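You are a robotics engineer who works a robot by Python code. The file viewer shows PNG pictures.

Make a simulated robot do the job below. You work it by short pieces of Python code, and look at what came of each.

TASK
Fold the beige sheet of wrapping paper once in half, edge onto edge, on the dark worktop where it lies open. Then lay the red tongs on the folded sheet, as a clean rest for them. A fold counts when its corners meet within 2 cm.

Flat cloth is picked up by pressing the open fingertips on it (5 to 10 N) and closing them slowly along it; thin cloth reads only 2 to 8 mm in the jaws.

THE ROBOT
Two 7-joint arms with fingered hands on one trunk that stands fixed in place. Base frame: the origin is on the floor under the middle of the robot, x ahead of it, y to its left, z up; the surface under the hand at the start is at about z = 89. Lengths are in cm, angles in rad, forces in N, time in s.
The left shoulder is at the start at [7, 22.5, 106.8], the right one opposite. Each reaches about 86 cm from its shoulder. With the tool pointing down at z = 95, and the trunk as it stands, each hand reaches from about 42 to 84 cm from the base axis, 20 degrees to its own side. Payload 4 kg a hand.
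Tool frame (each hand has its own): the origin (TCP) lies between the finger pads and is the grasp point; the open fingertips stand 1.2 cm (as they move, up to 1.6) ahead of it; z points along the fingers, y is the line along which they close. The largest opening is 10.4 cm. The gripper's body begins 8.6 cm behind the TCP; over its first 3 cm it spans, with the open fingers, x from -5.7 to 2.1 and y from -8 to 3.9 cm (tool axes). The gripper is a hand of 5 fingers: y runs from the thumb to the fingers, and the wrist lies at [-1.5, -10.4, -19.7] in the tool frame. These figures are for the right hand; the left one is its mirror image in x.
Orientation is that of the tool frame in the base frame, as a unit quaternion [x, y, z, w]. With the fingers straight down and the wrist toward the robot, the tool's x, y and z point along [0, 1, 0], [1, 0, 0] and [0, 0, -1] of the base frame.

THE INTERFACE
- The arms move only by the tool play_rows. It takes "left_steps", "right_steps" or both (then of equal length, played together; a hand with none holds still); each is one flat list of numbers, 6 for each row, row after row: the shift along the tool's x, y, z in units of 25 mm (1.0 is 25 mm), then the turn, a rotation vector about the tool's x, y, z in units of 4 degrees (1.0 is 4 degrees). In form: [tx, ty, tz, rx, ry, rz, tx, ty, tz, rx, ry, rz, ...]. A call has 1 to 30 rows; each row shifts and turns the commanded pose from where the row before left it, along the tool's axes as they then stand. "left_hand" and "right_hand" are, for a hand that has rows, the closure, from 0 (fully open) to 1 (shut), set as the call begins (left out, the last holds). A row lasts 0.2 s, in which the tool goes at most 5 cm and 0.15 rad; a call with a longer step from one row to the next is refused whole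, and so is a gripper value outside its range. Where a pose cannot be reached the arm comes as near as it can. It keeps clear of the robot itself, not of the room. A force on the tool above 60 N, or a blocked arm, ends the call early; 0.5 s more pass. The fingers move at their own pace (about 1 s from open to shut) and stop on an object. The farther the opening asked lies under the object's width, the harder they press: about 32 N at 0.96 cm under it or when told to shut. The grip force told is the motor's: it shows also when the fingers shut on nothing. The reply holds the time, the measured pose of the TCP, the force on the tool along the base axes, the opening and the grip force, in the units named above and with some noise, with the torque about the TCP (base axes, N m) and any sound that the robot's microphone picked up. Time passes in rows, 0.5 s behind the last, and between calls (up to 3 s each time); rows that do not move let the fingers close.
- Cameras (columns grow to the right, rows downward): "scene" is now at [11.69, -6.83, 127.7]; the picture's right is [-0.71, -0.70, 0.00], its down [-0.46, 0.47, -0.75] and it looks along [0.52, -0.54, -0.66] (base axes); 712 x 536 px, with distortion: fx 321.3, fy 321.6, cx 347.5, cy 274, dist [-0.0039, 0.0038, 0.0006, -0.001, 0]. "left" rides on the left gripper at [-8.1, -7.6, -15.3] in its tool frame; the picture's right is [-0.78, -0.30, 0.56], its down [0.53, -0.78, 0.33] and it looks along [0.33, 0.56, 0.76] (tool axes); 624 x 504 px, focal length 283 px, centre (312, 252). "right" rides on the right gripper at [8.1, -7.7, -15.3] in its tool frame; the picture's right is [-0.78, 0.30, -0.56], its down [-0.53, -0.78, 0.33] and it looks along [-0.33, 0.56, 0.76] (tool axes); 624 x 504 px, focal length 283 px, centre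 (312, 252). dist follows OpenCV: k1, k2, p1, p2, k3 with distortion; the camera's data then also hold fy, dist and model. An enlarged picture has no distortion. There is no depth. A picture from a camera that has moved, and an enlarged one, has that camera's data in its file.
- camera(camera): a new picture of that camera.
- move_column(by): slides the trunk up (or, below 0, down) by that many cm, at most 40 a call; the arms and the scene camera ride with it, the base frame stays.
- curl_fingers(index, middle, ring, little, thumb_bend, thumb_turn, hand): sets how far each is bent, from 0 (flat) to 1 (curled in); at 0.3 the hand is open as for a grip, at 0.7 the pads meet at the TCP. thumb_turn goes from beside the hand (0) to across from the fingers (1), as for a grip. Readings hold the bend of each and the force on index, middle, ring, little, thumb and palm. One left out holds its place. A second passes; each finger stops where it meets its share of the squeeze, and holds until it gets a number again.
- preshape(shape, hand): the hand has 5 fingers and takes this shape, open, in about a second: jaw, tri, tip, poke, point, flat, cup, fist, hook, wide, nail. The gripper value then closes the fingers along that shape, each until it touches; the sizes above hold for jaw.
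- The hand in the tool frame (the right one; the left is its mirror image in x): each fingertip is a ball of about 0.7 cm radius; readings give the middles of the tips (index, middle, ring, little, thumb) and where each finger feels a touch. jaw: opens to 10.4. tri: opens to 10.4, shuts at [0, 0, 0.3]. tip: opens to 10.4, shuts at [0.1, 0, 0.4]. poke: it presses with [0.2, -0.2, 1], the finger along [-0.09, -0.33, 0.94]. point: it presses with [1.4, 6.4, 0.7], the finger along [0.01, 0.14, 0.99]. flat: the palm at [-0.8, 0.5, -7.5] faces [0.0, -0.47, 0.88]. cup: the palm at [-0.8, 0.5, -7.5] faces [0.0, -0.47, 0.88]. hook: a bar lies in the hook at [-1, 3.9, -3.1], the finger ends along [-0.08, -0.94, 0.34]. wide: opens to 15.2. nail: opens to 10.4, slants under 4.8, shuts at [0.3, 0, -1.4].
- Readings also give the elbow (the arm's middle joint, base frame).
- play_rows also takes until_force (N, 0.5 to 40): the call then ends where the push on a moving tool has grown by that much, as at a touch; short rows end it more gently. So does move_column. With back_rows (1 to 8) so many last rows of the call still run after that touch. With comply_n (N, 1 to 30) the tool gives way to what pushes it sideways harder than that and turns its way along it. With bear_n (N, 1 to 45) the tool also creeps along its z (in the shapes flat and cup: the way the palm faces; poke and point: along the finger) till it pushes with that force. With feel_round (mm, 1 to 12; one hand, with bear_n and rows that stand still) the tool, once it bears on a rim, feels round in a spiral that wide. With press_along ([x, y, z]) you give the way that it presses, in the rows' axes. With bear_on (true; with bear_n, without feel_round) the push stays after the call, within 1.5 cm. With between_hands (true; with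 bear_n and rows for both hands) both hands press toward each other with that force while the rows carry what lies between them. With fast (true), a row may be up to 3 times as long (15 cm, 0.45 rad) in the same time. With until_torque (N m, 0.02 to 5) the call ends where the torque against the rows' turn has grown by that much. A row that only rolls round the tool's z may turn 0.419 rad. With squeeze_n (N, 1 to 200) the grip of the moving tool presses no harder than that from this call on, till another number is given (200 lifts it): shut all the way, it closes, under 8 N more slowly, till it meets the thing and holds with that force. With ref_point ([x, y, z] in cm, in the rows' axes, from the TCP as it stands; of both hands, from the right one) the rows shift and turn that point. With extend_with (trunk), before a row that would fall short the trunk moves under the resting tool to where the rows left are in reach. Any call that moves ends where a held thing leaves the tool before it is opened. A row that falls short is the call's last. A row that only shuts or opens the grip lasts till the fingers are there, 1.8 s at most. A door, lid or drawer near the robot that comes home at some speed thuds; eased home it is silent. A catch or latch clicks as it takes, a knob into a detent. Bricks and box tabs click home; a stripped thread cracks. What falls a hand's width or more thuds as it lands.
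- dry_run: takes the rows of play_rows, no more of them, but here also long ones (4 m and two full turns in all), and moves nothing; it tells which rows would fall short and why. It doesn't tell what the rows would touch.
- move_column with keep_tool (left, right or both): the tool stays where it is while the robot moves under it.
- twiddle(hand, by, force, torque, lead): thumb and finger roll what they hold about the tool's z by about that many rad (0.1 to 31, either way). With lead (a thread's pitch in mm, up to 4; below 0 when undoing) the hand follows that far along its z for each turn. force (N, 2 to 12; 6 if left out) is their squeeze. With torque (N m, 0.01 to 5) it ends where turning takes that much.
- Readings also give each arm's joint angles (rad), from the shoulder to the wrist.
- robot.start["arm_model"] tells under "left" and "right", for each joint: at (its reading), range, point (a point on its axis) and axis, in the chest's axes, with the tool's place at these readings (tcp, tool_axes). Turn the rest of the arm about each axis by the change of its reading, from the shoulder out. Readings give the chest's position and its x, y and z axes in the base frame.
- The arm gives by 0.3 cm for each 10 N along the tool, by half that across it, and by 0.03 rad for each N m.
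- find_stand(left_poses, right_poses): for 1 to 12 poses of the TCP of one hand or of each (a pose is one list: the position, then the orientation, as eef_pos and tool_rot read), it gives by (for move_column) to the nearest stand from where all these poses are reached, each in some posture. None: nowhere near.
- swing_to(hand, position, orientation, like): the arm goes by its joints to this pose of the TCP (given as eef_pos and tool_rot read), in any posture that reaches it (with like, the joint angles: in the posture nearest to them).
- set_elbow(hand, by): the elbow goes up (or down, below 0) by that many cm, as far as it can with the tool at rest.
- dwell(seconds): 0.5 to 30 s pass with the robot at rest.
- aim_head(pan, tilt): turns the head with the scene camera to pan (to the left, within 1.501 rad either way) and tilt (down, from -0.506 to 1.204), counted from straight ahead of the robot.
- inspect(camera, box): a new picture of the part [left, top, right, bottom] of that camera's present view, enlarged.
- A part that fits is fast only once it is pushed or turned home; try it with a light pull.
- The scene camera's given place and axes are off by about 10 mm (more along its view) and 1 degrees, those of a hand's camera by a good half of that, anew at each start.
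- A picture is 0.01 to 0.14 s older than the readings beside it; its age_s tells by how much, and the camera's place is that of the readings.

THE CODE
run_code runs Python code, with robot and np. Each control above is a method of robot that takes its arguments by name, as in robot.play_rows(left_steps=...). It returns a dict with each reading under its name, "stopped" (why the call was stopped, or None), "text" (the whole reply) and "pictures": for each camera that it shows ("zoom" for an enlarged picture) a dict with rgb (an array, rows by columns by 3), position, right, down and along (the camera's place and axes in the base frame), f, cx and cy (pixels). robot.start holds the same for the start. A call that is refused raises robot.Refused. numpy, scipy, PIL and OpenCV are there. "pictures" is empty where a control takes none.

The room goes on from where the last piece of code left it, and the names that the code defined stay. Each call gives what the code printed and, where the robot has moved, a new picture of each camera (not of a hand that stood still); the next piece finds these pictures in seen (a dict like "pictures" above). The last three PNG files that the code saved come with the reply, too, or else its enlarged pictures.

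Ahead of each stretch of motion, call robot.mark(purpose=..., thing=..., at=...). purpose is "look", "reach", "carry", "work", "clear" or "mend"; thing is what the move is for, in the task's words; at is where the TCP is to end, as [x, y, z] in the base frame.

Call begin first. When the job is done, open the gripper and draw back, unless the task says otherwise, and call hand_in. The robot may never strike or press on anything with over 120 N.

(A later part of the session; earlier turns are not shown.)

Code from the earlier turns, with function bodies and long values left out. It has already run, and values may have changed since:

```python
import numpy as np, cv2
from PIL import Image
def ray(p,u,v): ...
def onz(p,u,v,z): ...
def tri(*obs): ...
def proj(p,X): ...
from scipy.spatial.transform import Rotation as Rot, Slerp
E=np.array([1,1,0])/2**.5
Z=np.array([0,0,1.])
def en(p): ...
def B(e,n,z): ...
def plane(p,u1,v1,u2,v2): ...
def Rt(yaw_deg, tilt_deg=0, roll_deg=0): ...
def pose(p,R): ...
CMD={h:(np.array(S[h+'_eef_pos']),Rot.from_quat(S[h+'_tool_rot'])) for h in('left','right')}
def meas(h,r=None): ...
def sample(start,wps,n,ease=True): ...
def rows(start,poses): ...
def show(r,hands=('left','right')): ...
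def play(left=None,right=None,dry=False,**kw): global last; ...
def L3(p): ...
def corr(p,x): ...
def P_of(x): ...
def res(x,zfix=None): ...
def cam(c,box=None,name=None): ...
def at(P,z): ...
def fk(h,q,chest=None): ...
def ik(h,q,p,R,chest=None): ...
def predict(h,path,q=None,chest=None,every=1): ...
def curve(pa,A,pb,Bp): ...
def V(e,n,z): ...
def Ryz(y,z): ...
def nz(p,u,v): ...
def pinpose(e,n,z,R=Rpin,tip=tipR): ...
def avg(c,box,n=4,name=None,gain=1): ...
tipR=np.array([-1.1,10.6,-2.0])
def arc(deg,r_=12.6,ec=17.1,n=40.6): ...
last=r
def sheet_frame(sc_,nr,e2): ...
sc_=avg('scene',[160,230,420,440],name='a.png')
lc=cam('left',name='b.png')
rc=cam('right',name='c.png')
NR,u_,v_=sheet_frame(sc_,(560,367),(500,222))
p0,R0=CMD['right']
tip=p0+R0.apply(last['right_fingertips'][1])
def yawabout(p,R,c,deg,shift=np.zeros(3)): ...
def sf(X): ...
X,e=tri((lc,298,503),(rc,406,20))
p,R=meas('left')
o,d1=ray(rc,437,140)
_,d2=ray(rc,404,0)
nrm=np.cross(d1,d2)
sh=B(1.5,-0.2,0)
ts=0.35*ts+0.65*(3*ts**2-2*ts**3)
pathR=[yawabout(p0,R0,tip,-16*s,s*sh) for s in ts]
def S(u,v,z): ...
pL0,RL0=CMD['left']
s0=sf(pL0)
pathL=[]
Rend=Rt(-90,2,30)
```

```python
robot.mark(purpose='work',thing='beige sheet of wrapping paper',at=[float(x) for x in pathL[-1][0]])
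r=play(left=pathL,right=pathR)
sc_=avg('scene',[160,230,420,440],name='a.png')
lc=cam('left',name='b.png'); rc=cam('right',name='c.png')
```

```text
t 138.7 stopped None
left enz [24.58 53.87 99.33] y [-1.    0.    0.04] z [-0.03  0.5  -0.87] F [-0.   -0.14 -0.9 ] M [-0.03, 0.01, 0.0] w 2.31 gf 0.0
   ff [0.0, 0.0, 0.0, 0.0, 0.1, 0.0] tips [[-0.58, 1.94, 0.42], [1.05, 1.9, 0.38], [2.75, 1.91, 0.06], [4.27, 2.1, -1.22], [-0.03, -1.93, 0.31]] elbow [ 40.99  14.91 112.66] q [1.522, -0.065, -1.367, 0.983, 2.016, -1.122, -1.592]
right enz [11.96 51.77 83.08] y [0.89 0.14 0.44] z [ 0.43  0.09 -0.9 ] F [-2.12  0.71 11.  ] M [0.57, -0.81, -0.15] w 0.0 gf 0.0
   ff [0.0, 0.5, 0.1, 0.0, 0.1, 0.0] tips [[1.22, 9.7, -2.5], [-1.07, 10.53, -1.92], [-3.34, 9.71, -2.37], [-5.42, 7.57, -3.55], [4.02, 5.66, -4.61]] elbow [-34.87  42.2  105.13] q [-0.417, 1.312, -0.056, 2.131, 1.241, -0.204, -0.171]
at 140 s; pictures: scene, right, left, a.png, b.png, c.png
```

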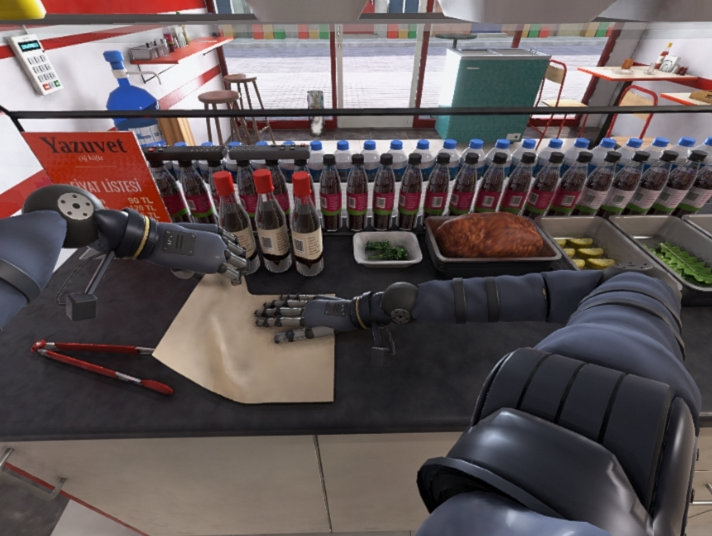

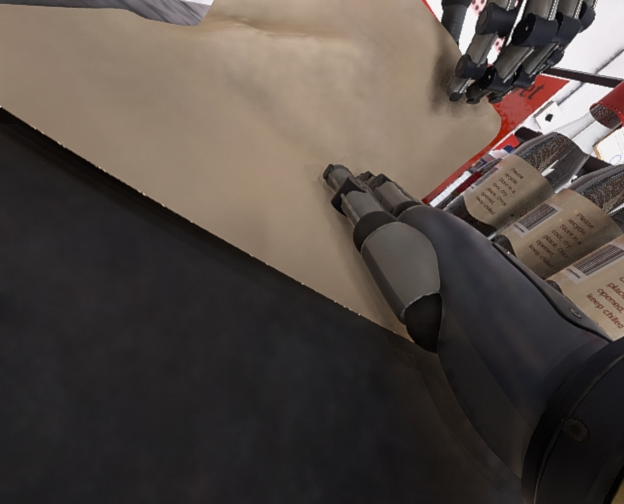

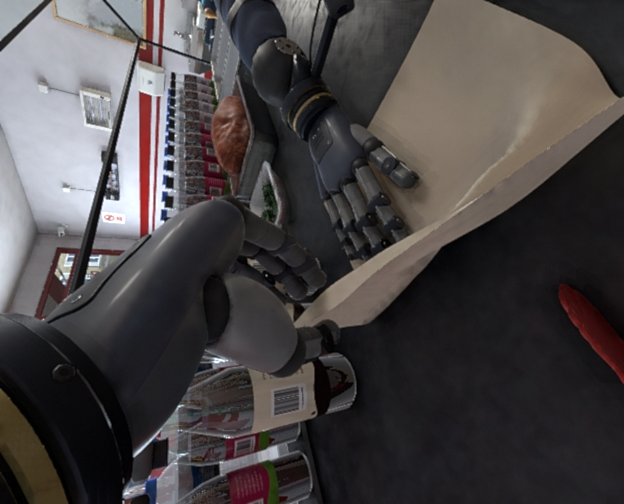

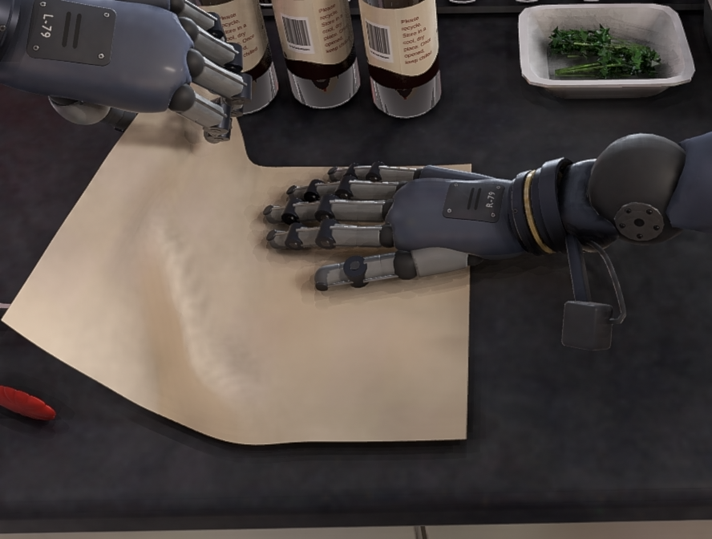

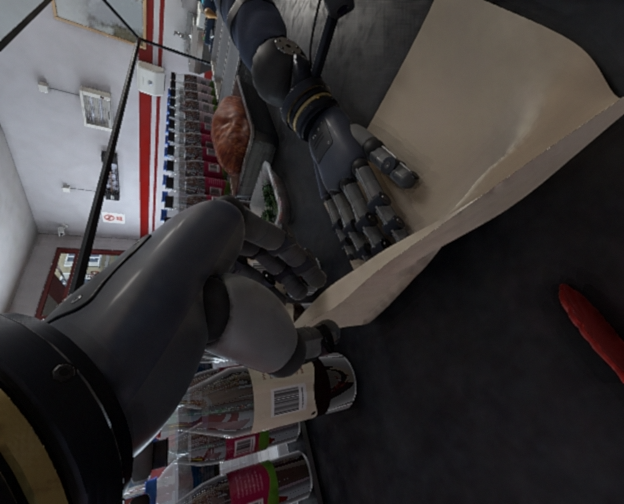

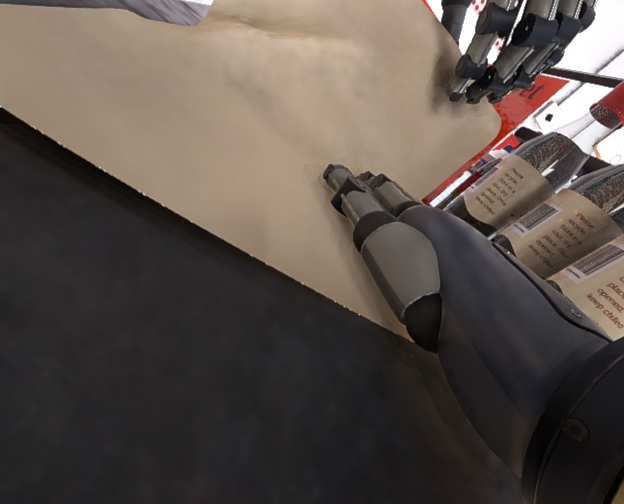

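```python
NR,u_,v_=sheet_frame(sc_,(466,438),(471,165))
print('FR',sf(onz(sc_,471,165,89.3)))
X,e=tri((sc_,2,319),(lc,624,98));print('NL~',en(X),sf(X),e)
print('far bend',sf(onz(sc_,250,164,89.3)))
for px in [(500,120),(490,105),(427,203),(460,170),(422,2),(455,45)]:
    o,d=ray(rc,*px);t=(23.5-(o-NR)@v_)/(d@v_);print(px,sf(o+d*t))
X,e=tri((rc,500,125),(lc,365,324));print('kink',sf(X),e)
p,R=meas('left')
for t in last['left_fingertips']: print(sf(p+R.apply(t)),proj(rc,p+R.apply(t)).round())
l2=avg('left',[240,190,460,400],name='b.png',gain=2)
r2=avg('right',[380,0,600,220],name='c.png',gain=2)
s2=avg('scene',[180,230,290,330],name='a.png',gain=1.5)
```

```text
NR [ 5.91 36.83 89.3 ] yaw 0.1089201502257653
13.73 14.95 89.59
14.33 17.37 89.47
13.02 19.45 89.55
10.26 21.08 89.69
9.72 11.41 89.65
FR [-0.   22.92  0.  ]
NL~ [ 28.82  38.16 100.87] [22.9   1.37 11.57] [0.55, 0.55]
far bend [17.83 23.45  0.  ]
(500, 120) [19.22 23.5  11.28]
(490, 105) [21.98 23.5  12.08]
(427, 203) [17.14 23.5   2.32]
(460, 170) [17.63 23.5   6.28]
(422, 2) [60.96 23.5  23.46]
(455, 45) [37.25 23.5  16.94]
kink [17.69 20.04  7.79] [3.21, 3.21]
[16.67 16.78  9.45] [458.  89.]
[16.74 18.18 10.29] [476.  92.]
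[16.77 19.5  11.41] [498.  92.]
[16.65 20.18 13.28] [527.  76.]
[20.56 17.21  9.68] [439.  81.]
at 140 s; pictures: b.png, c.png, a.png
```

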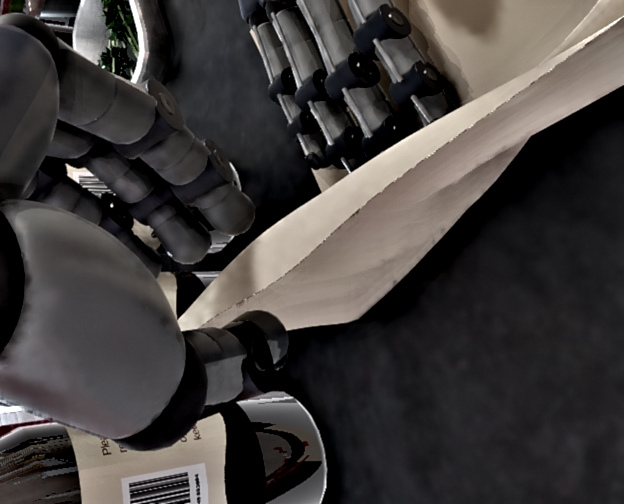

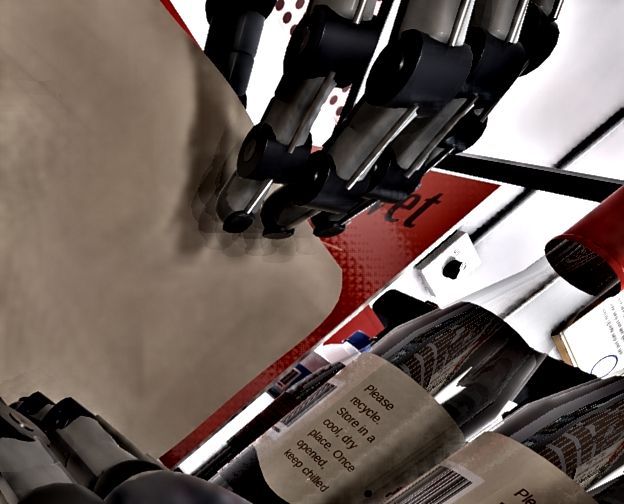

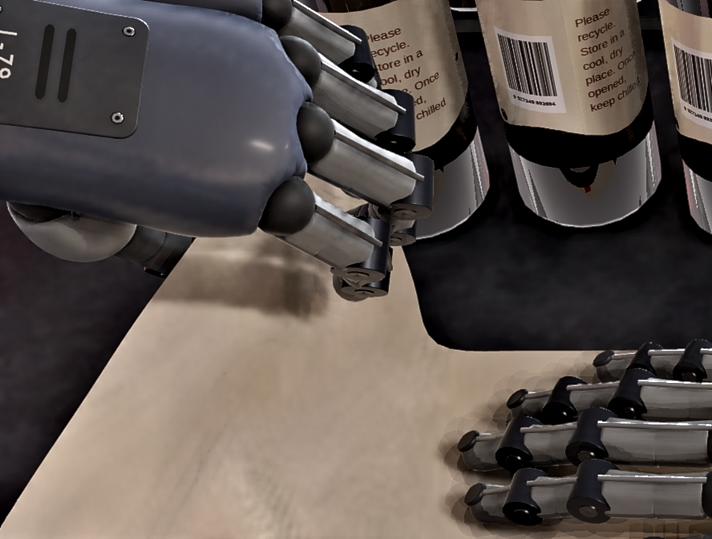

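```python
CMD['left']=meas('left')
def sarc(deg,r_,v=17.3): return S(15+r_*np.cos(np.radians(deg)),v,r_*np.sin(np.radians(deg)))
for yaw,tl,ro in [(-90,0,30),(-90,-15,30),(-90,-15,45),(-90,-30,45),(-90,-45,55),(-90,-60,65)]:
    Rf=Rt(yaw,tl,ro)
    path=sample(CMD['left'],[(sarc(100,13),Rt(yaw,tl*0.4,ro)),(sarc(135,13),Rt(yaw,tl*0.8,ro)),(S(2.3,17.3,2),Rf)],20)
    print('---',yaw,tl,ro,'cam',sf(path[-1][0]+Rf.apply([-8.1,-7.6,-15.3])))
    predict('left',path,every=40); print(robot.dry_run(left_steps=rows(CMD['left'],path))['text'].split('\n')[0])
```

```text
--- -90 0 30 cam [ 9.93  2.65 11.2 ]
0 elbow [ 40.82  15.16 112.96] wrist [ 35.13  45.39 117.25] q [ 1.53 -0.07 -1.37  0.98  2.02 -1.12 -1.58] err 0.000
19 elbow [ 34.42  18.78 110.04] wrist [ 18.69  45.54 109.13] q [ 1.45 -0.29 -1.57  1.09  1.83 -0.82 -1.31] err 0.000
every row is in reach
--- -90 -15 30 cam [ 7.29  2.64 12.85]
0 elbow [ 40.8   15.18 113.07] wrist [ 34.98  45.39 117.34] q [ 1.53 -0.07 -1.37  0.98  2.01 -1.12 -1.58] err 0.000
19 elbow [ 31.47  20.21 114.01] wrist [ 13.72  45.55 111.22] q [ 1.58 -0.39 -1.68  1.07  1.72 -0.88 -1.17] err 0.000
left hand would fall short: row 18, 19, 20 (row 18: the arm would meet the robot's body; short by 0.6 cm and 0.0 rad; no clear posture reaches the last pose from here; it does with the tool turned by [-0.175, -0.175, -0.07] rad about the base axes; with extend_with the robot looks for a place from which the rows are in reach)
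--- -90 -15 45 cam [8.35 0.77 8.88]
0 elbow [ 41.28  14.8  112.77] wrist [ 35.09  44.93 117.08] q [ 1.52 -0.05 -1.37  1.02  2.   -1.1  -1.59] err 0.000
19 elbow [ 35.22  18.65 113.38] wrist [ 14.45  41.22 108.49] q [ 1.56 -0.27 -1.74  1.33  1.42 -0.63 -1.02] err 0.000
every row is in reach
--- -90 -30 45 cam [ 6.37  0.76 10.21]
0 elbow [ 41.24  14.83 112.84] wrist [ 35.11  44.97 117.14] q [ 1.53 -0.05 -1.37  1.01  2.   -1.1  -1.59] err 0.000
19 elbow [ 31.45  20.1  116.56] wrist [  9.79  41.23 109.51] q [ 1.68 -0.39 -1.81  1.29  1.34 -0.77 -0.94] err 0.000
every row is in reach
--- -90 -45 55 cam [6.19 0.13 8.89]
0 elbow [ 41.45  14.65 112.68] wrist [ 35.39  44.81 117.  ] q [ 1.52 -0.05 -1.37  1.02  2.   -1.09 -1.59] err 0.000
19 elbow [ 30.03  20.52 116.97] wrist [  6.77  38.82 107.55] q [ 1.7  -0.44 -1.87  1.37  1.06 -0.84 -0.89] err 0.000
left hand would fall short: row 19, 20 (row 19: the arm would meet the robot's body; short by 0.9 cm and 0.017 rad; no clear posture reaches the last pose from here; it does with the tool turned by [-0.122, -0.14, -0.192] rad about the base axes; with extend_with the robot looks for a place from which the rows are in reach)
--- -90 -60 65 cam [6.89 0.02 8.14]
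0 elbow [ 41.61  14.52 112.57] wrist [ 35.39  44.64 116.89] q [ 1.52 -0.04 -1.37  1.03  2.   -1.08 -1.6 ] err 0.000
19 elbow [ 29.5   20.78 115.65] wrist [  5.08  36.87 105.19] q [ 1.65 -0.46 -1.9   1.42  0.83 -0.95 -0.99] err 0.000
left hand would fall short: row 19, 20 (row 19: the arm would meet the robot's body; short by 1.4 cm and 0.017 rad; no clear posture reaches the last pose from here; it does with the tool turned by [-0.087, -0.087, -0.227] rad about the base axes; with extend_with the robot looks for a place from which the rows are in reach)
at 140 s; pictures: scene
```

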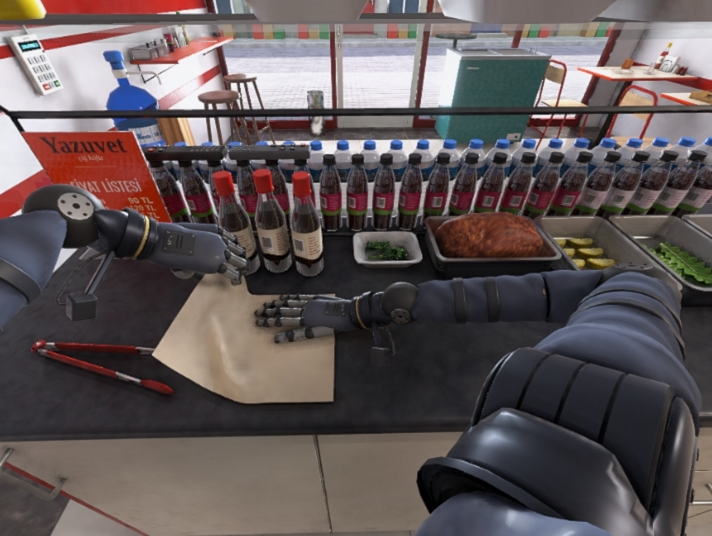

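```python
Pp=S(18.6,17.3,10.3);Rp=Rt(-90,0,45)
robot.mark(purpose='reach',thing='beige sheet of wrapping paper',at=[float(x) for x in Pp])
r=play(left=sample(CMD['left'],[(Pp,Rp)],3))
if not r['stopped']:
    r=play(left=[(Pp,Rp)],left_hand=0.99,squeeze_n=3)
sc_=avg('scene',[160,230,420,440],name='a.png')
r2=avg('right',[380,0,600,220],name='c.png',gain=2)
```

```text
t 141.4 stopped None
left enz [24.55 53.98 99.49] y [-1. -0.  0.] z [-0.    0.71 -0.7 ] F [-0.35 -0.21 -0.2 ] M [-0.01, -0.01, -0.03] w 2.31 gf 0.1
   ff [0.1, 0.0, 0.1, 0.0, 0.0, 0.1] tips [[-0.58, 1.94, 0.42], [1.05, 1.9, 0.38], [2.75, 1.91, 0.06], [4.27, 2.1, -1.22], [-0.03, -1.93, 0.31]] elbow [ 44.64  11.56 110.74] q [1.464, 0.084, -1.395, 1.271, 1.911, -0.831, -1.635]
t 143.1 stopped None
left enz [24.54 53.97 99.48] y [-1. -0.  0.] z [-0.    0.71 -0.7 ] F [-0.35  0.21 -0.9 ] M [-0.02, 0.0, -0.01] w 0.0 gf 1.9
   ff [0.0, 0.0, 0.0, 0.1, 0.1, 0.1] tips [[-0.66, 0.54, 0.48], [1.16, 0.23, 0.41], [2.77, -0.02, 0.12], [4.29, 0.42, -1.2], [-0.05, -1.0, 0.44]] elbow [ 44.64  11.56 110.74] q [1.464, 0.084, -1.395, 1.271, 1.911, -0.831, -1.635]
at 144 s; pictures: scene, left, a.png, c.png
```

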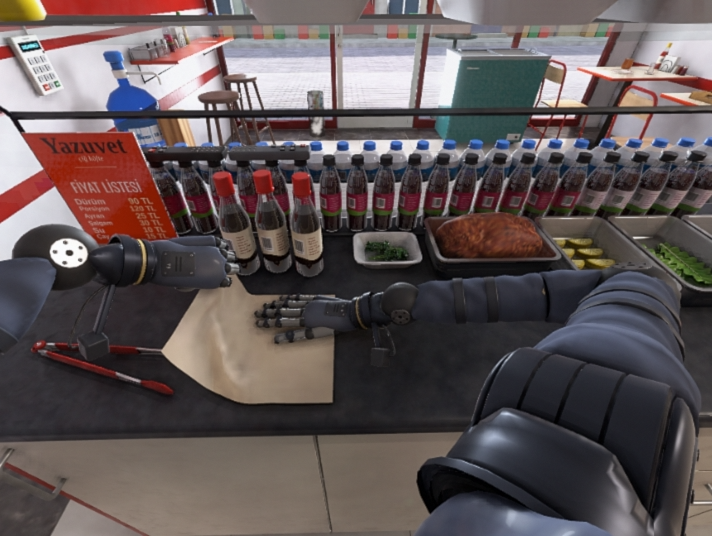

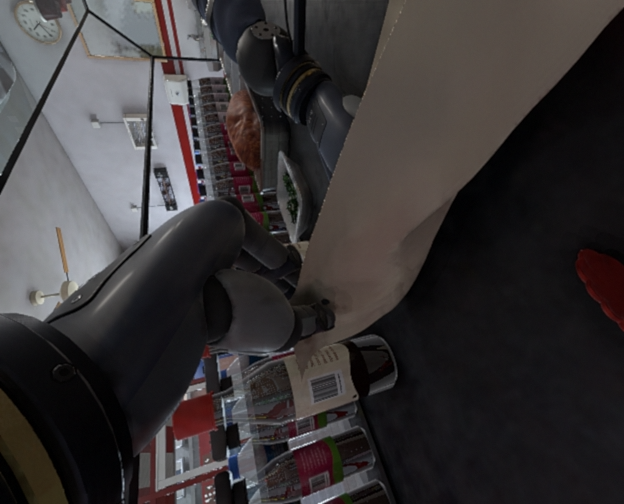

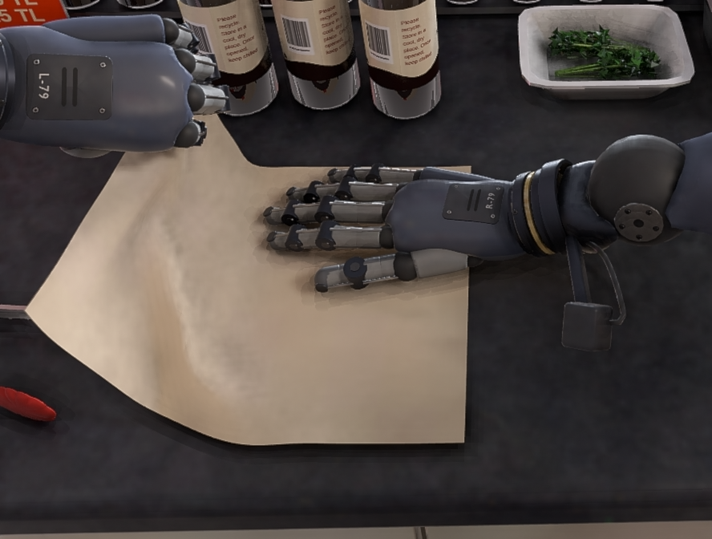

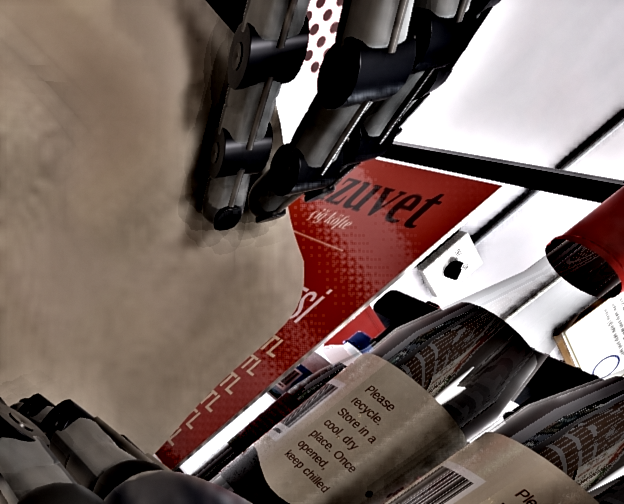

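```python
ct=np.array([-0.2,-0.25,0.45])
def cpose(P,R): return (P-R.apply(ct),R)
print(sf(CMD['left'][0]+CMD['left'][1].apply(ct)))
wps=[cpose(sarc(90,12.1,17.3),Rt(-90,-8,45)),cpose(sarc(110,12.8,17.2),Rt(-90,-17,45)),cpose(sarc(128,13.0,17.1),Rt(-90,-24,45))]
path=sample(CMD['left'],wps,10)
predict('left',path,every=20)
robot.mark(purpose='work',thing='beige sheet of wrapping paper',at=[float(x) for x in path[-1][0]])
r=play(left=path)
sc_=avg('scene',[160,230,420,440],name='a.png')
lc=cam('left'); rc=cam('right',name='c.png')
```

```text
[18.85 17.48  9.84]
0 elbow [ 44.33  12.06 111.66] wrist [ 34.12  41.16 115.33] q [ 1.49  0.07 -1.41  1.27  1.9  -0.83 -1.6 ] err 0.000
9 elbow [ 36.31  17.49 120.18] wrist [ 15.97  40.84 117.81] q [ 1.77 -0.22 -1.66  1.36  1.56 -0.81 -1.1 ] err 0.000
t 146.1 stopped None
left enz [12.74 53.71 99.77] y [-0.91  0.01 -0.41] z [ 0.29  0.71 -0.64] F [ 4.45  0.64 -3.  ] M [0.0, 0.04, -0.02] w 0.0 gf 2.7
   ff [0.0, 0.0, 0.1, 0.1, 0.0, 0.0] tips [[-0.53, 0.28, 0.33], [1.11, 0.3, 0.41], [2.77, -0.02, 0.12], [4.36, 0.23, -1.17], [-0.16, -0.96, 0.5]] elbow [ 37.18  17.39 119.41] q [1.745, -0.213, -1.641, 1.375, 1.508, -0.829, -1.091]
at 146 s; pictures: scene, left, a.png, c.png
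```

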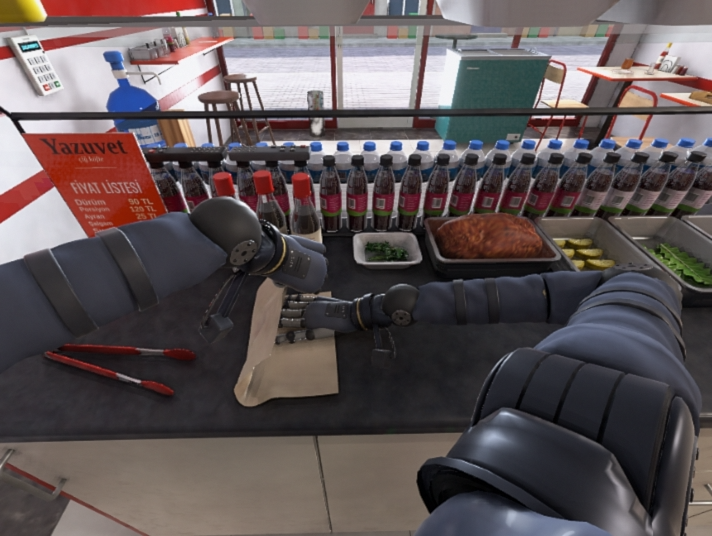

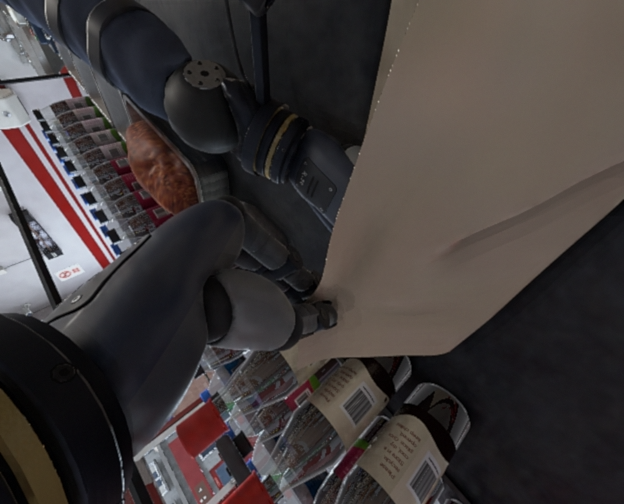

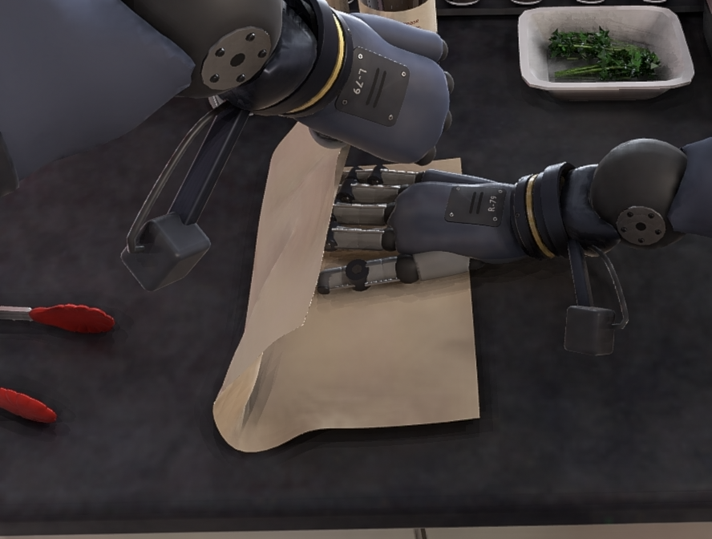

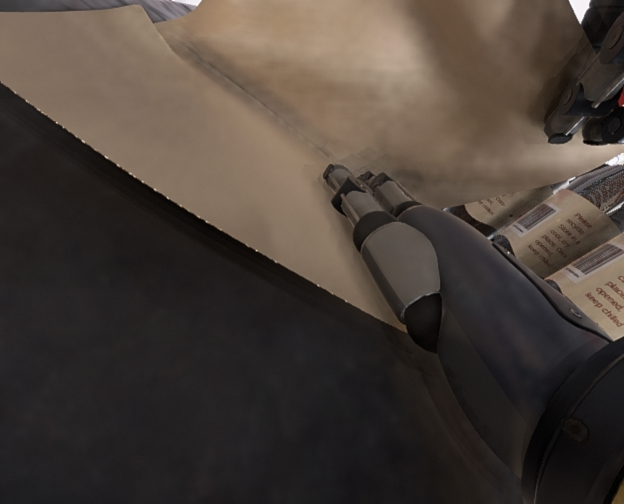

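```python
s2=avg('scene',[210,265,360,415],name='a.png',gain=2)
r2=avg('right',[0,0,400,240],name='c.png',gain=2)
l2=avg('left',[240,60,624,420],name='b.png',gain=2.5)
NR,u_,v_=sheet_frame(sc_,(479,417),(460,158))
```

```text
NR [ 5.15 38.31 89.3 ] yaw 4.357897191257812
13.45 14.57 89.62
14.1 16.92 89.66
12.63 18.86 89.84
9.67 20.28 89.87
9.81 10.6 89.81
at 146 s; pictures: a.png, c.png, b.png
```

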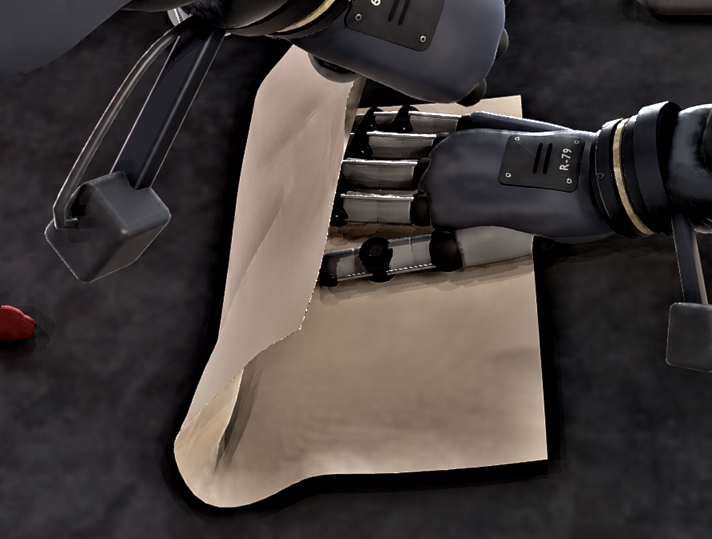

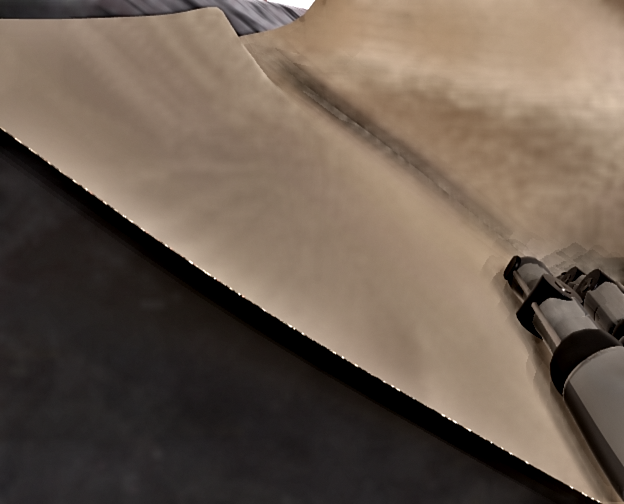

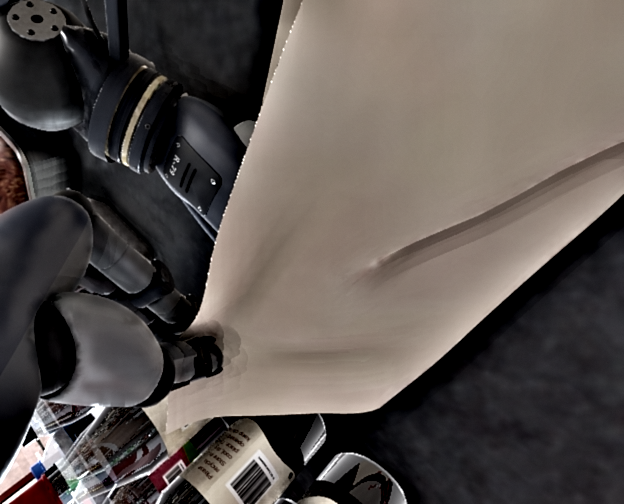

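```python
print('far hinge',sf(onz(lc,447,353,89.5)),en(onz(lc,447,353,89.5)))
CMD['right']=meas('right');p0,R0=CMD['right']
tip0=p0+R0.apply(tipR)
for yaw,tl,nn in [(90,20,43),(100,20,43),(100,14,45)]:
    Rq=Rt(yaw,tl)
    wps=[(p0+2.0*Z-0.8*E,R0),pinpose(13,52,92.3,Rt(86,24)),pinpose(7.5,nn,92.2,Rq)]
    path=sample(CMD['right'],wps,12)
    print('--',yaw,tl);predict('right',path,every=4)
    print(robot.dry_run(right_steps=rows(CMD['right'],path))['text'].split('\n')[0])
print({k:v['range'] for k,v in enumerate(robot.start['arm_model']['right']['joints'])} if 'joints' in robot.start['arm_model']['right'] else robot.start['arm_model']['right'])
```

```text
far hinge [14.86 24.54  0.2 ] [21.83 61.64 89.5 ]
-- 90 20
0 elbow [-34.95  42.24 106.19] wrist [-6.28 50.   97.1 ] q [-0.47  1.33 -0.01  2.15  1.25 -0.19 -0.17] err 0.000
4 elbow [-38.69  38.48 109.99] wrist [-11.88  50.99 100.52] q [-1.21  1.28  0.79  2.18  2.08 -0.33 -0.96] err 0.000
8 elbow [-42.16  30.76 109.05] wrist [-16.51  46.86 102.14] q [-1.32  1.02  0.94  2.32  2.02 -0.57 -1.01] err 0.000
11 elbow [-43.24  26.83 109.64] wrist [-17.96  43.46 102.65] q [-1.39  0.91  0.98  2.42  1.98 -0.61 -1.03] err 0.000
every row is in reach
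-- 100 20
0 elbow [-34.93  42.23 106.11] wrist [-6.26 50.   97.05] q [-0.46  1.33 -0.01  2.15  1.25 -0.19 -0.17] err 0.000
4 elbow [-38.52  38.61 109.44] wrist [-11.43  50.79 100.36] q [-1.15  1.28  0.73  2.19  1.99 -0.31 -0.88] err 0.000
8 elbow [-41.39  31.92 107.15] wrist [-16.01  49.08 102.08] q [-1.18  1.04  0.88  2.26  2.05 -0.69 -1.07] err 0.000
11 elbow [-42.14  29.47 106.97] wrist [-17.49  47.88 102.65] q [-1.21  0.97  0.93  2.29  2.08 -0.84 -1.16] err 0.000
every row is in reach
-- 100 14
0 elbow [-34.92  42.22 106.05] wrist [-6.25 50.   97.  ] q [-0.46  1.33 -0.01  2.14  1.25 -0.2  -0.17] err 0.000
4 elbow [-38.27  38.86 108.97] wrist [-10.92  50.56 100.04] q [-1.09  1.28  0.67  2.19  1.93 -0.3  -0.82] err 0.000
8 elbow [-41.01  32.82 106.97] wrist [-15.53  50.21 103.34] q [-1.14  1.07  0.9   2.24  1.99 -0.74 -0.97] err 0.000
11 elbow [-41.54  31.72 107.47] wrist [-16.28  49.66 105.26] q [-1.19  1.04  1.01  2.27  1.99 -0.91 -1.  ] err 0.000
every row is in reach
{'at': [1.0102, 1.6167, 0.18989, 2.27731, 1.98566, -1.9525, 0.78365], 'range': [[-1.15192, 2.96706], [-0.40143, 2.56563], [-2.56563, 2.56563], [0.03491, 2.51327], [-2.86234, 2.86234], [-2.00713, 2.00713], [-3.00197, 3.00197]], 'point': [[6.98, -15.48, 0.01], [6.98, -22.48, 0.01], [6.6, -32.37, 0.25], [6.43, -55.43, 2.69], [9.82, -50.44, 10.81], [16.16, -36.63, 25.42], [19.47, -36.63, 21.03]], 'axis': [[0.0, -1.0, 0.0002], [-0.5315, -0.0001, -0.847], [-0.0389, -0.9989, 0.0246], [-0.9313, 0.0451, 0.3615], [0.3008, 0.6552, 0.693], [0.5635, -0.7083, 0.4251], [0.602, -0.0003, -0.7985]], 'slides': [False, False, False, False, False, False, False], 'tcp': [26.61, -35.13, 5.7], 'tool_axes': [[0.0002, 1.0, -0.0002], [1.0, -0.0002, 0.0002], [0.0002, -0.0002, -1.0]]}
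at 146 s; pictures: scene
```

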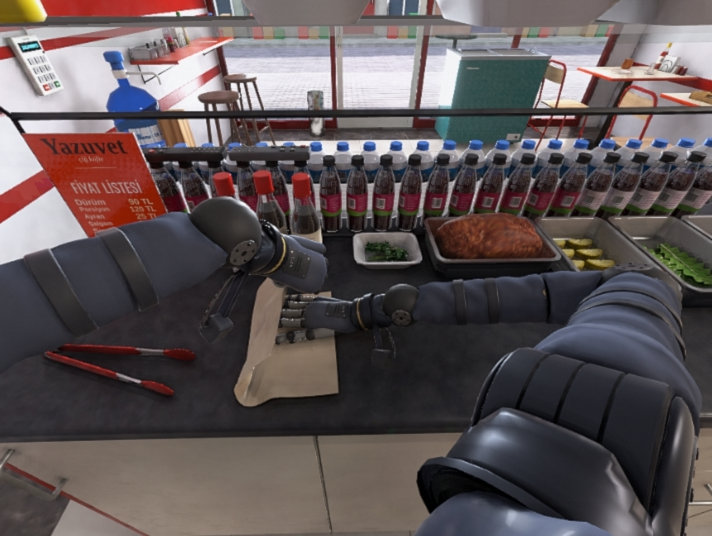

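```python
Rq=Rt(96,20)
wps=[(p0+1.7*Z-0.9*E,R0),pinpose(13,52,92.0,Rt(86,24)),pinpose(7.0,44,92.4,Rq)]
path=sample(CMD['right'],wps,10)
robot.mark(purpose='reach',thing='beige sheet of wrapping paper',at=[float(x) for x in path[-1][0]])
r=play(right=path)
sc_=avg('scene',[200,250,400,430],name='a.png',gain=1.5)
lc=cam('left',name='b.png'); rc=cam('right')
```

```text
t 148.8 stopped None
right enz [-2.11 44.08 87.94] y [ 0.95 -0.1   0.3 ] z [ 0.3  -0.05 -0.95] F [-0.14 -0.85 -0.5 ] M [-0.01, -0.03, -0.01] w 0.0 gf 0.1
   ff [0.0, 0.1, 0.0, 0.1, 0.0, 0.0] tips [[1.27, 9.65, -2.37], [-1.06, 10.62, -1.99], [-3.33, 9.84, -2.42], [-5.42, 7.57, -3.55], [4.19, 5.69, -4.72]] elbow [-39.29  25.77  97.63] q [-0.846, 0.745, 0.855, 2.32, 1.805, -1.159, -0.902]
at 149 s; pictures: scene, right, a.png, b.png
```

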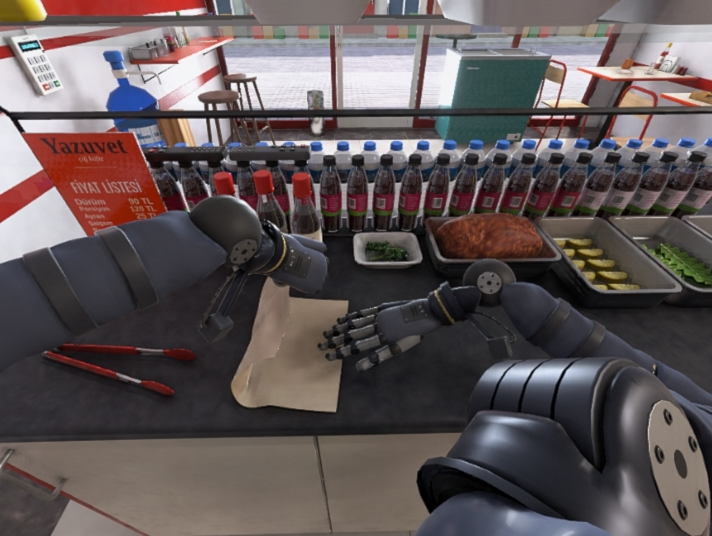

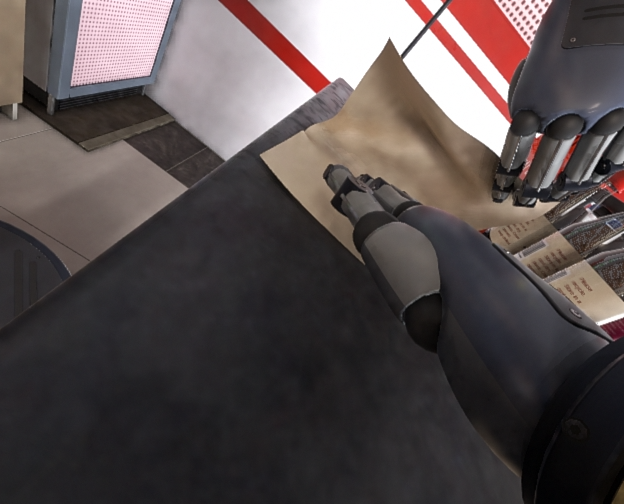

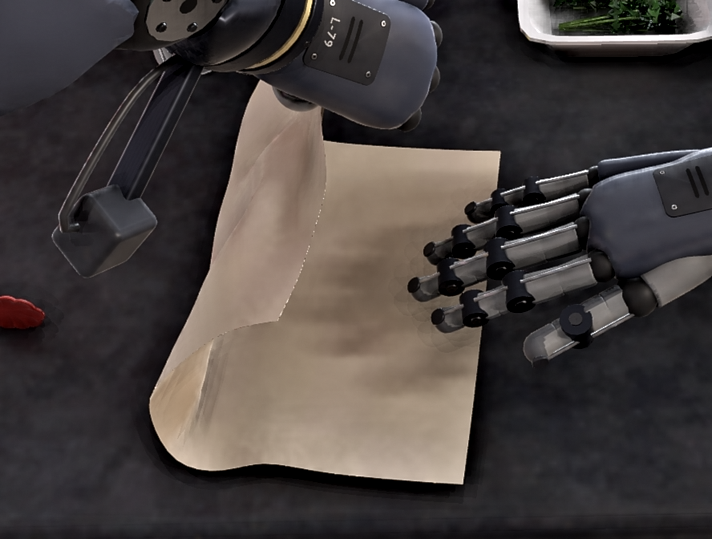

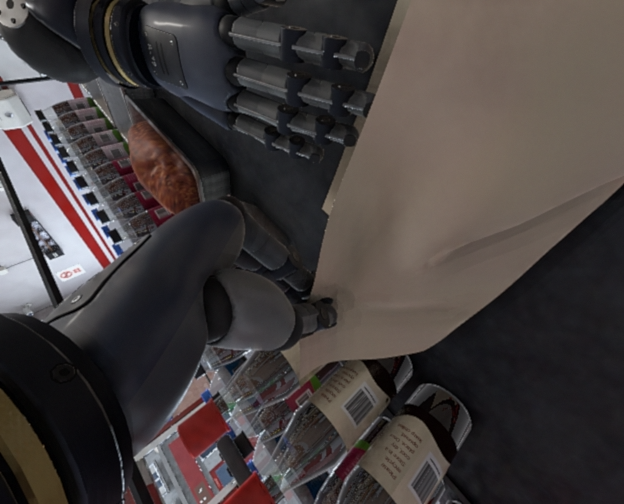

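```python
NR,u_,v_=sheet_frame(sc_,(463,484),(500,151))
print('FR',sf(onz(sc_,500,151,89.3)))
X,e=tri((sc_,463,484),(rc,260,155));print('NR',en(X),e)
X,e=tri((sc_,500,151),(lc,323,208));print('FR',en(X),sf(X),e)
X,e=tri((sc_,279,320),(rc,389,38));print('NL',en(X),sf(X),e)
X,e=tri((sc_,268,463),(rc,308,129));print('hump',en(X),sf(X),e)
print('far hinge',sf(onz(lc,420,353,89.8)))
p,R=meas('left')
print('pinch',sf(p+R.apply(ct)))
r2=avg('right',[240,20,620,290],name='c.png',gain=2)
l2=avg('left',[250,240,470,410],name='b.png',gain=2.5)
```

```text
NR [ 5.5  35.26 89.3 ] yaw -5.5129178563459655
1.35 6.65 93.12
2.83 8.72 93.02
2.43 11.12 93.16
0.39 13.68 93.52
-3.62 4.7 94.22
FR [ 0. 23. -0.]
NR [ 5.46 34.85 90.05] [0.05, 0.05]
FR [ 3.29 57.93 89.46] [-0.03 22.78  0.16] [0.05, 0.05]
NL [ 13.14  37.06 100.76] [ 7.78  1.06 11.46] [0.11, 0.11]
hump [15.12 36.02 90.68] [ 9.64 -0.17  1.38] [0.17, 0.17]
far hinge [17.57 27.5   0.5 ]
pinch [ 9.34 17.68 10.32]
at 149 s; pictures: c.png, b.png
```

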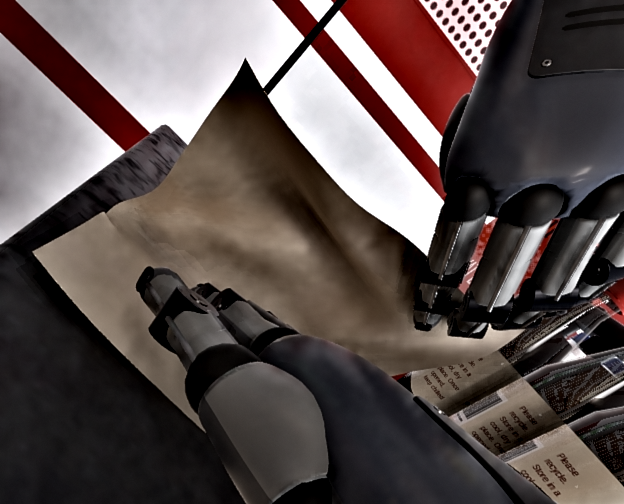

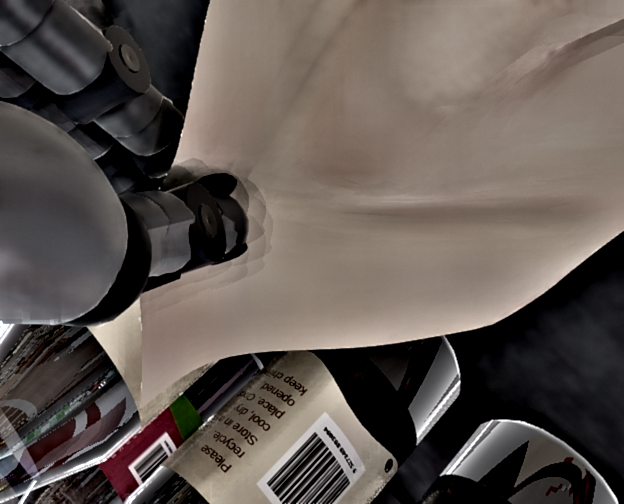

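```python
CMD['right']=meas('right')
Rq=Rt(91,19)
tp=en(S(1.9,7.6,0))
path=sample(CMD['right'],[pinpose(tp[0],tp[1],90.1,Rq)],4)
robot.mark(purpose='reach',thing='beige sheet of wrapping paper',at=[float(x) for x in path[-1][0]])
r=play(right=path)
if not r['stopped']:
    r=play(right=[path[-1]]*4,bear_n=8,bear_on=True,press_along=[float(x) for x in Rq.inv().apply(-Z)])
sc_=avg('scene',[200,250,400,430],name='a.png',gain=1.5)
rc=cam('right');lc=cam('left')
```

```text
t 150.1 stopped None
right enz [-2.38 42.05 85.71] y [ 0.95 -0.02  0.32] z [ 0.32 -0.01 -0.95] F [-0.42  0.28  0.6 ] M [-0.05, -0.01, 0.0] w 0.0 gf 0.1
   ff [0.0, 0.0, 0.0, 0.1, 0.1, 0.1] tips [[1.27, 9.65, -2.37], [-1.06, 10.62, -1.99], [-3.33, 9.84, -2.42], [-5.42, 7.57, -3.55], [4.19, 5.69, -4.72]] elbow [-38.19  20.22  95.58] q [-0.852, 0.555, 0.796, 2.37, 1.677, -1.138, -0.942]
t 151.3 stopped None
right enz [-2.33 42.16 84.58] y [ 0.95 -0.02  0.32] z [ 0.32 -0.01 -0.95] F [-0.   -0.57 -0.4 ] M [0.0, 0.02, 0.03] w 0.0 gf 0.1
   ff [0.0, 0.0, 0.0, 0.0, 0.0, 0.0] tips [[1.27, 9.65, -2.37], [-1.06, 10.62, -1.99], [-3.33, 9.84, -2.42], [-5.42, 7.57, -3.55], [4.19, 5.69, -4.72]] elbow [-37.78  19.72  95.8 ] q [-0.846, 0.546, 0.763, 2.347, 1.663, -1.127, -0.972]
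at 151 s; pictures: scene, right, a.png
```

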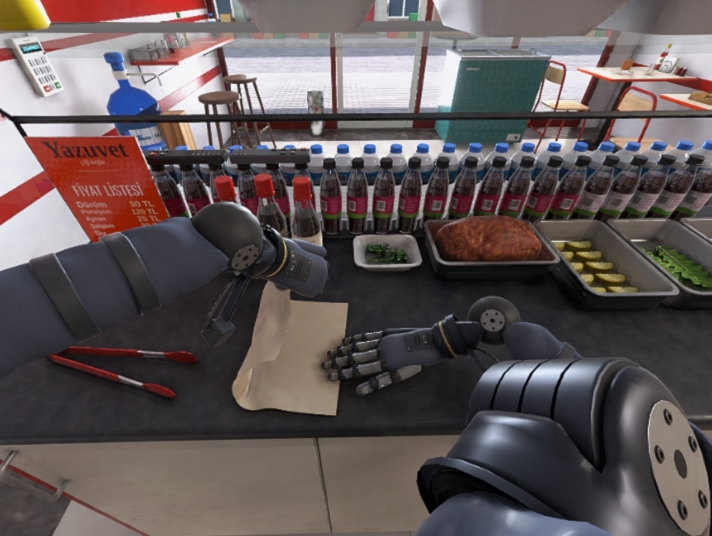

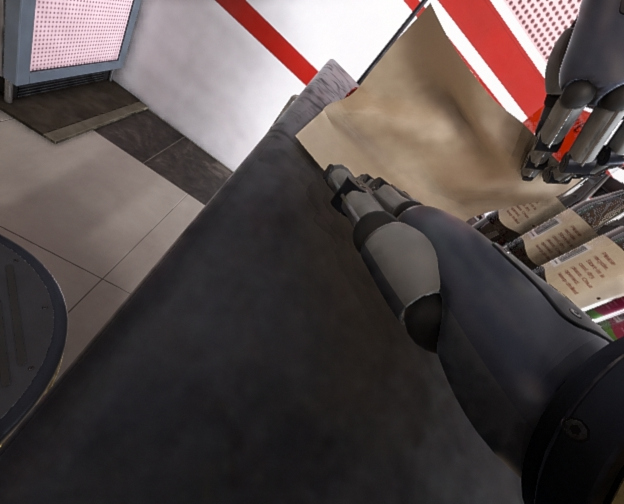

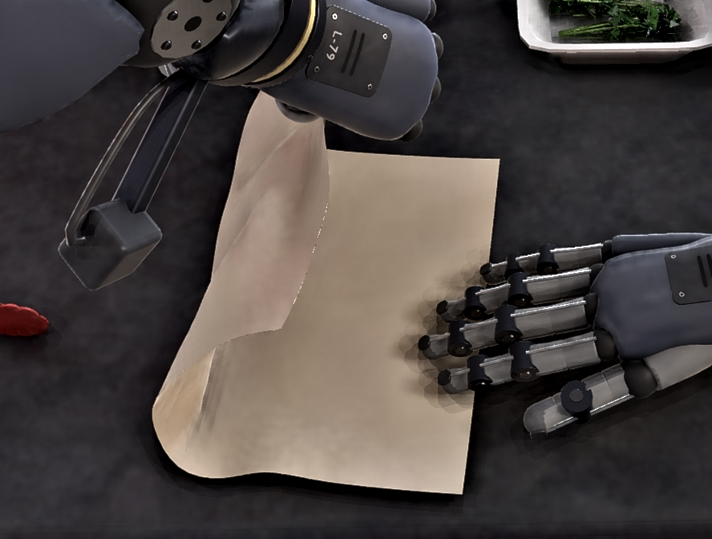

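```python
print(last['text'])
print([k for k in last.keys()])
```

```text
t: 151.3
left_eef_pos: [46.85, -28.94, 99.92]
left_tool_rot: [0.805, -0.417, 0.421, -0.035]
left_contact_force: [1.1, -0.7, -0.3]
left_mean force: [-0.11, -0.31, 0.14]
left_moment: [0.03, 0.02, 0.04]
left_grip_width: 0.0
left_grasp_force: 2.8
left_shape: jaw
left_bend: [0.7, 0.71, 0.72, 0.72, 0.7, 1.0]
left_finger forces: [0.0, 0.0, 0.0, 0.0, 0.1, 0.1]
left_fingertips: [[-0.53, 0.28, 0.33], [1.11, 0.3, 0.41], [2.77, -0.02, 0.12], [4.36, 0.23, -1.17], [-0.19, -0.89, 0.44]]
left_joint angles: [1.737, -0.215, -1.648, 1.377, 1.501, -0.819, -1.086]
left_elbow: [38.4, 13.62, 119.96]
right_eef_pos: [28.17, -31.46, 84.58]
right_tool_rot: [0.369, 0.915, 0.153, 0.061]
right_contact_force: [-0.4, 0.4, -0.4]
right_mean force: [-0.09, 0.21, -0.07]
right_still pressing with: 8
right_moment: [0.0, 0.02, 0.03]
right_grip_width: 0.0
right_grasp_force: 0.1
right_shape: flat
right_bend: [0.0, 0.0, 0.0, 0.0, 0.32, 0.0]
right_finger forces: [0.0, 0.0, 0.0, 0.0, 0.0, 0.0]
right_fingertips: [[1.27, 9.65, -2.37], [-1.06, 10.62, -1.99], [-3.33, 9.84, -2.42], [-5.42, 7.57, -3.55], [4.19, 5.69, -4.72]]
right_joint angles: [-0.846, 0.546, 0.763, 2.347, 1.663, -1.127, -0.972]
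right_elbow: [-12.77, -40.66, 95.8]
right joints allow a turn about the tool's z of: [0.524, -3.142]
trunk travel left (down, up): [-64.2, 29.8]
chest position: [-0.1, -0.0, 114.79]
chest axes: [[1.0, 0.0, -0.0001], [0.0, 1.0, 0.0003], [0.0001, -0.0003, 1.0]]
head pan, tilt: [-0.796, 0.723]
stops so far: 1
['stopped', 'text', 't', 'left_eef_pos', 'left_tool_rot', 'left_contact_force', 'left_mean force', 'left_moment', 'left_grip_width', 'left_grasp_force', 'left_shape', 'left_bend', 'left_finger forces', 'left_fingertips', 'left_joint angles', 'left_elbow', 'right_eef_pos', 'right_tool_rot', 'right_contact_force', 'right_mean force', 'right_still pressing with', 'right_moment', 'right_grip_width', 'right_grasp_force', 'right_shape', 'right_bend', 'right_finger forces', 'right_fingertips', 'right_joint angles', 'right_elbow', "right joints allow a turn about the tool's z of", 'trunk travel left (down, up)', 'chest position', 'chest axes', 'head pan, tilt', 'stops so far', 'pictures']
at 151 s; pictures: none, as the robot has not moved
```

```python
print(robot.start['head pan, tilt'],last['head pan, tilt'])
p=robot.camera(camera='scene')
q=p['pictures']['scene'];print(q['position'],q['along'],q['right'])
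print(robot.start['pictures']['scene']['position'],robot.start['pictures']['scene']['along'])
print(seen['scene']['position'],seen['scene']['along'])
print(p['text'])
Image.fromarray(q['rgb']).save('a.png')
```

```text
[-0.796, 0.723] [-0.796, 0.723]
[ 11.68  -6.84 135.7 ] [ 0.52 -0.54 -0.66] [-0.71 -0.7  -0.  ]
[ 11.69  -6.83 127.7 ] [ 0.52 -0.54 -0.66]
[ 11.68  -6.84 135.7 ] [ 0.52 -0.54 -0.66]
taken
at 151 s; pictures: a.png
```

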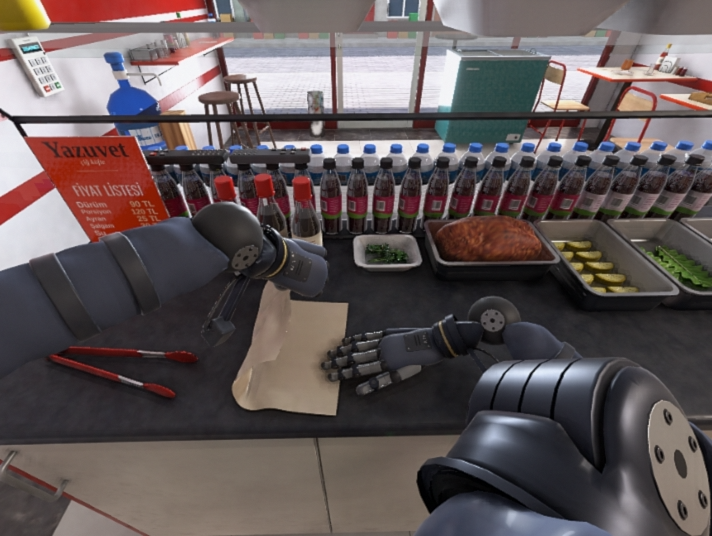

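```python
print(s2['position'],sc_['position'])
print(en(onz(sc_,462,494,89.3)),en(onz(sc_,499,159,89.3)))
print('tongs tip',en(onz(sc_,48,324,90.2)), en(onz(s2,36,328,90.2)))
print(r['text'][:200])
```

```text
[ 11.67  -6.44 136.43] [ 11.77  -6.45 137.12]
[ 5.57 35.11 89.3 ] [ 3.36 58.12 89.3 ]
tongs tip [29.29 44.9  90.2 ] [29.23 44.81 90.2 ]
t: 151.3
left_eef_pos: [46.85, -28.94, 99.92]
left_tool_rot: [0.805, -0.417, 0.421, -0.035]
left_contact_force: [1.1, -0.7, -0.3]
left_mean force: [-0.11, -0.31, 0.14]
left_moment: [0.03, 0.02, 0.04]
at 151 s; pictures: none, as the robot has not moved
```

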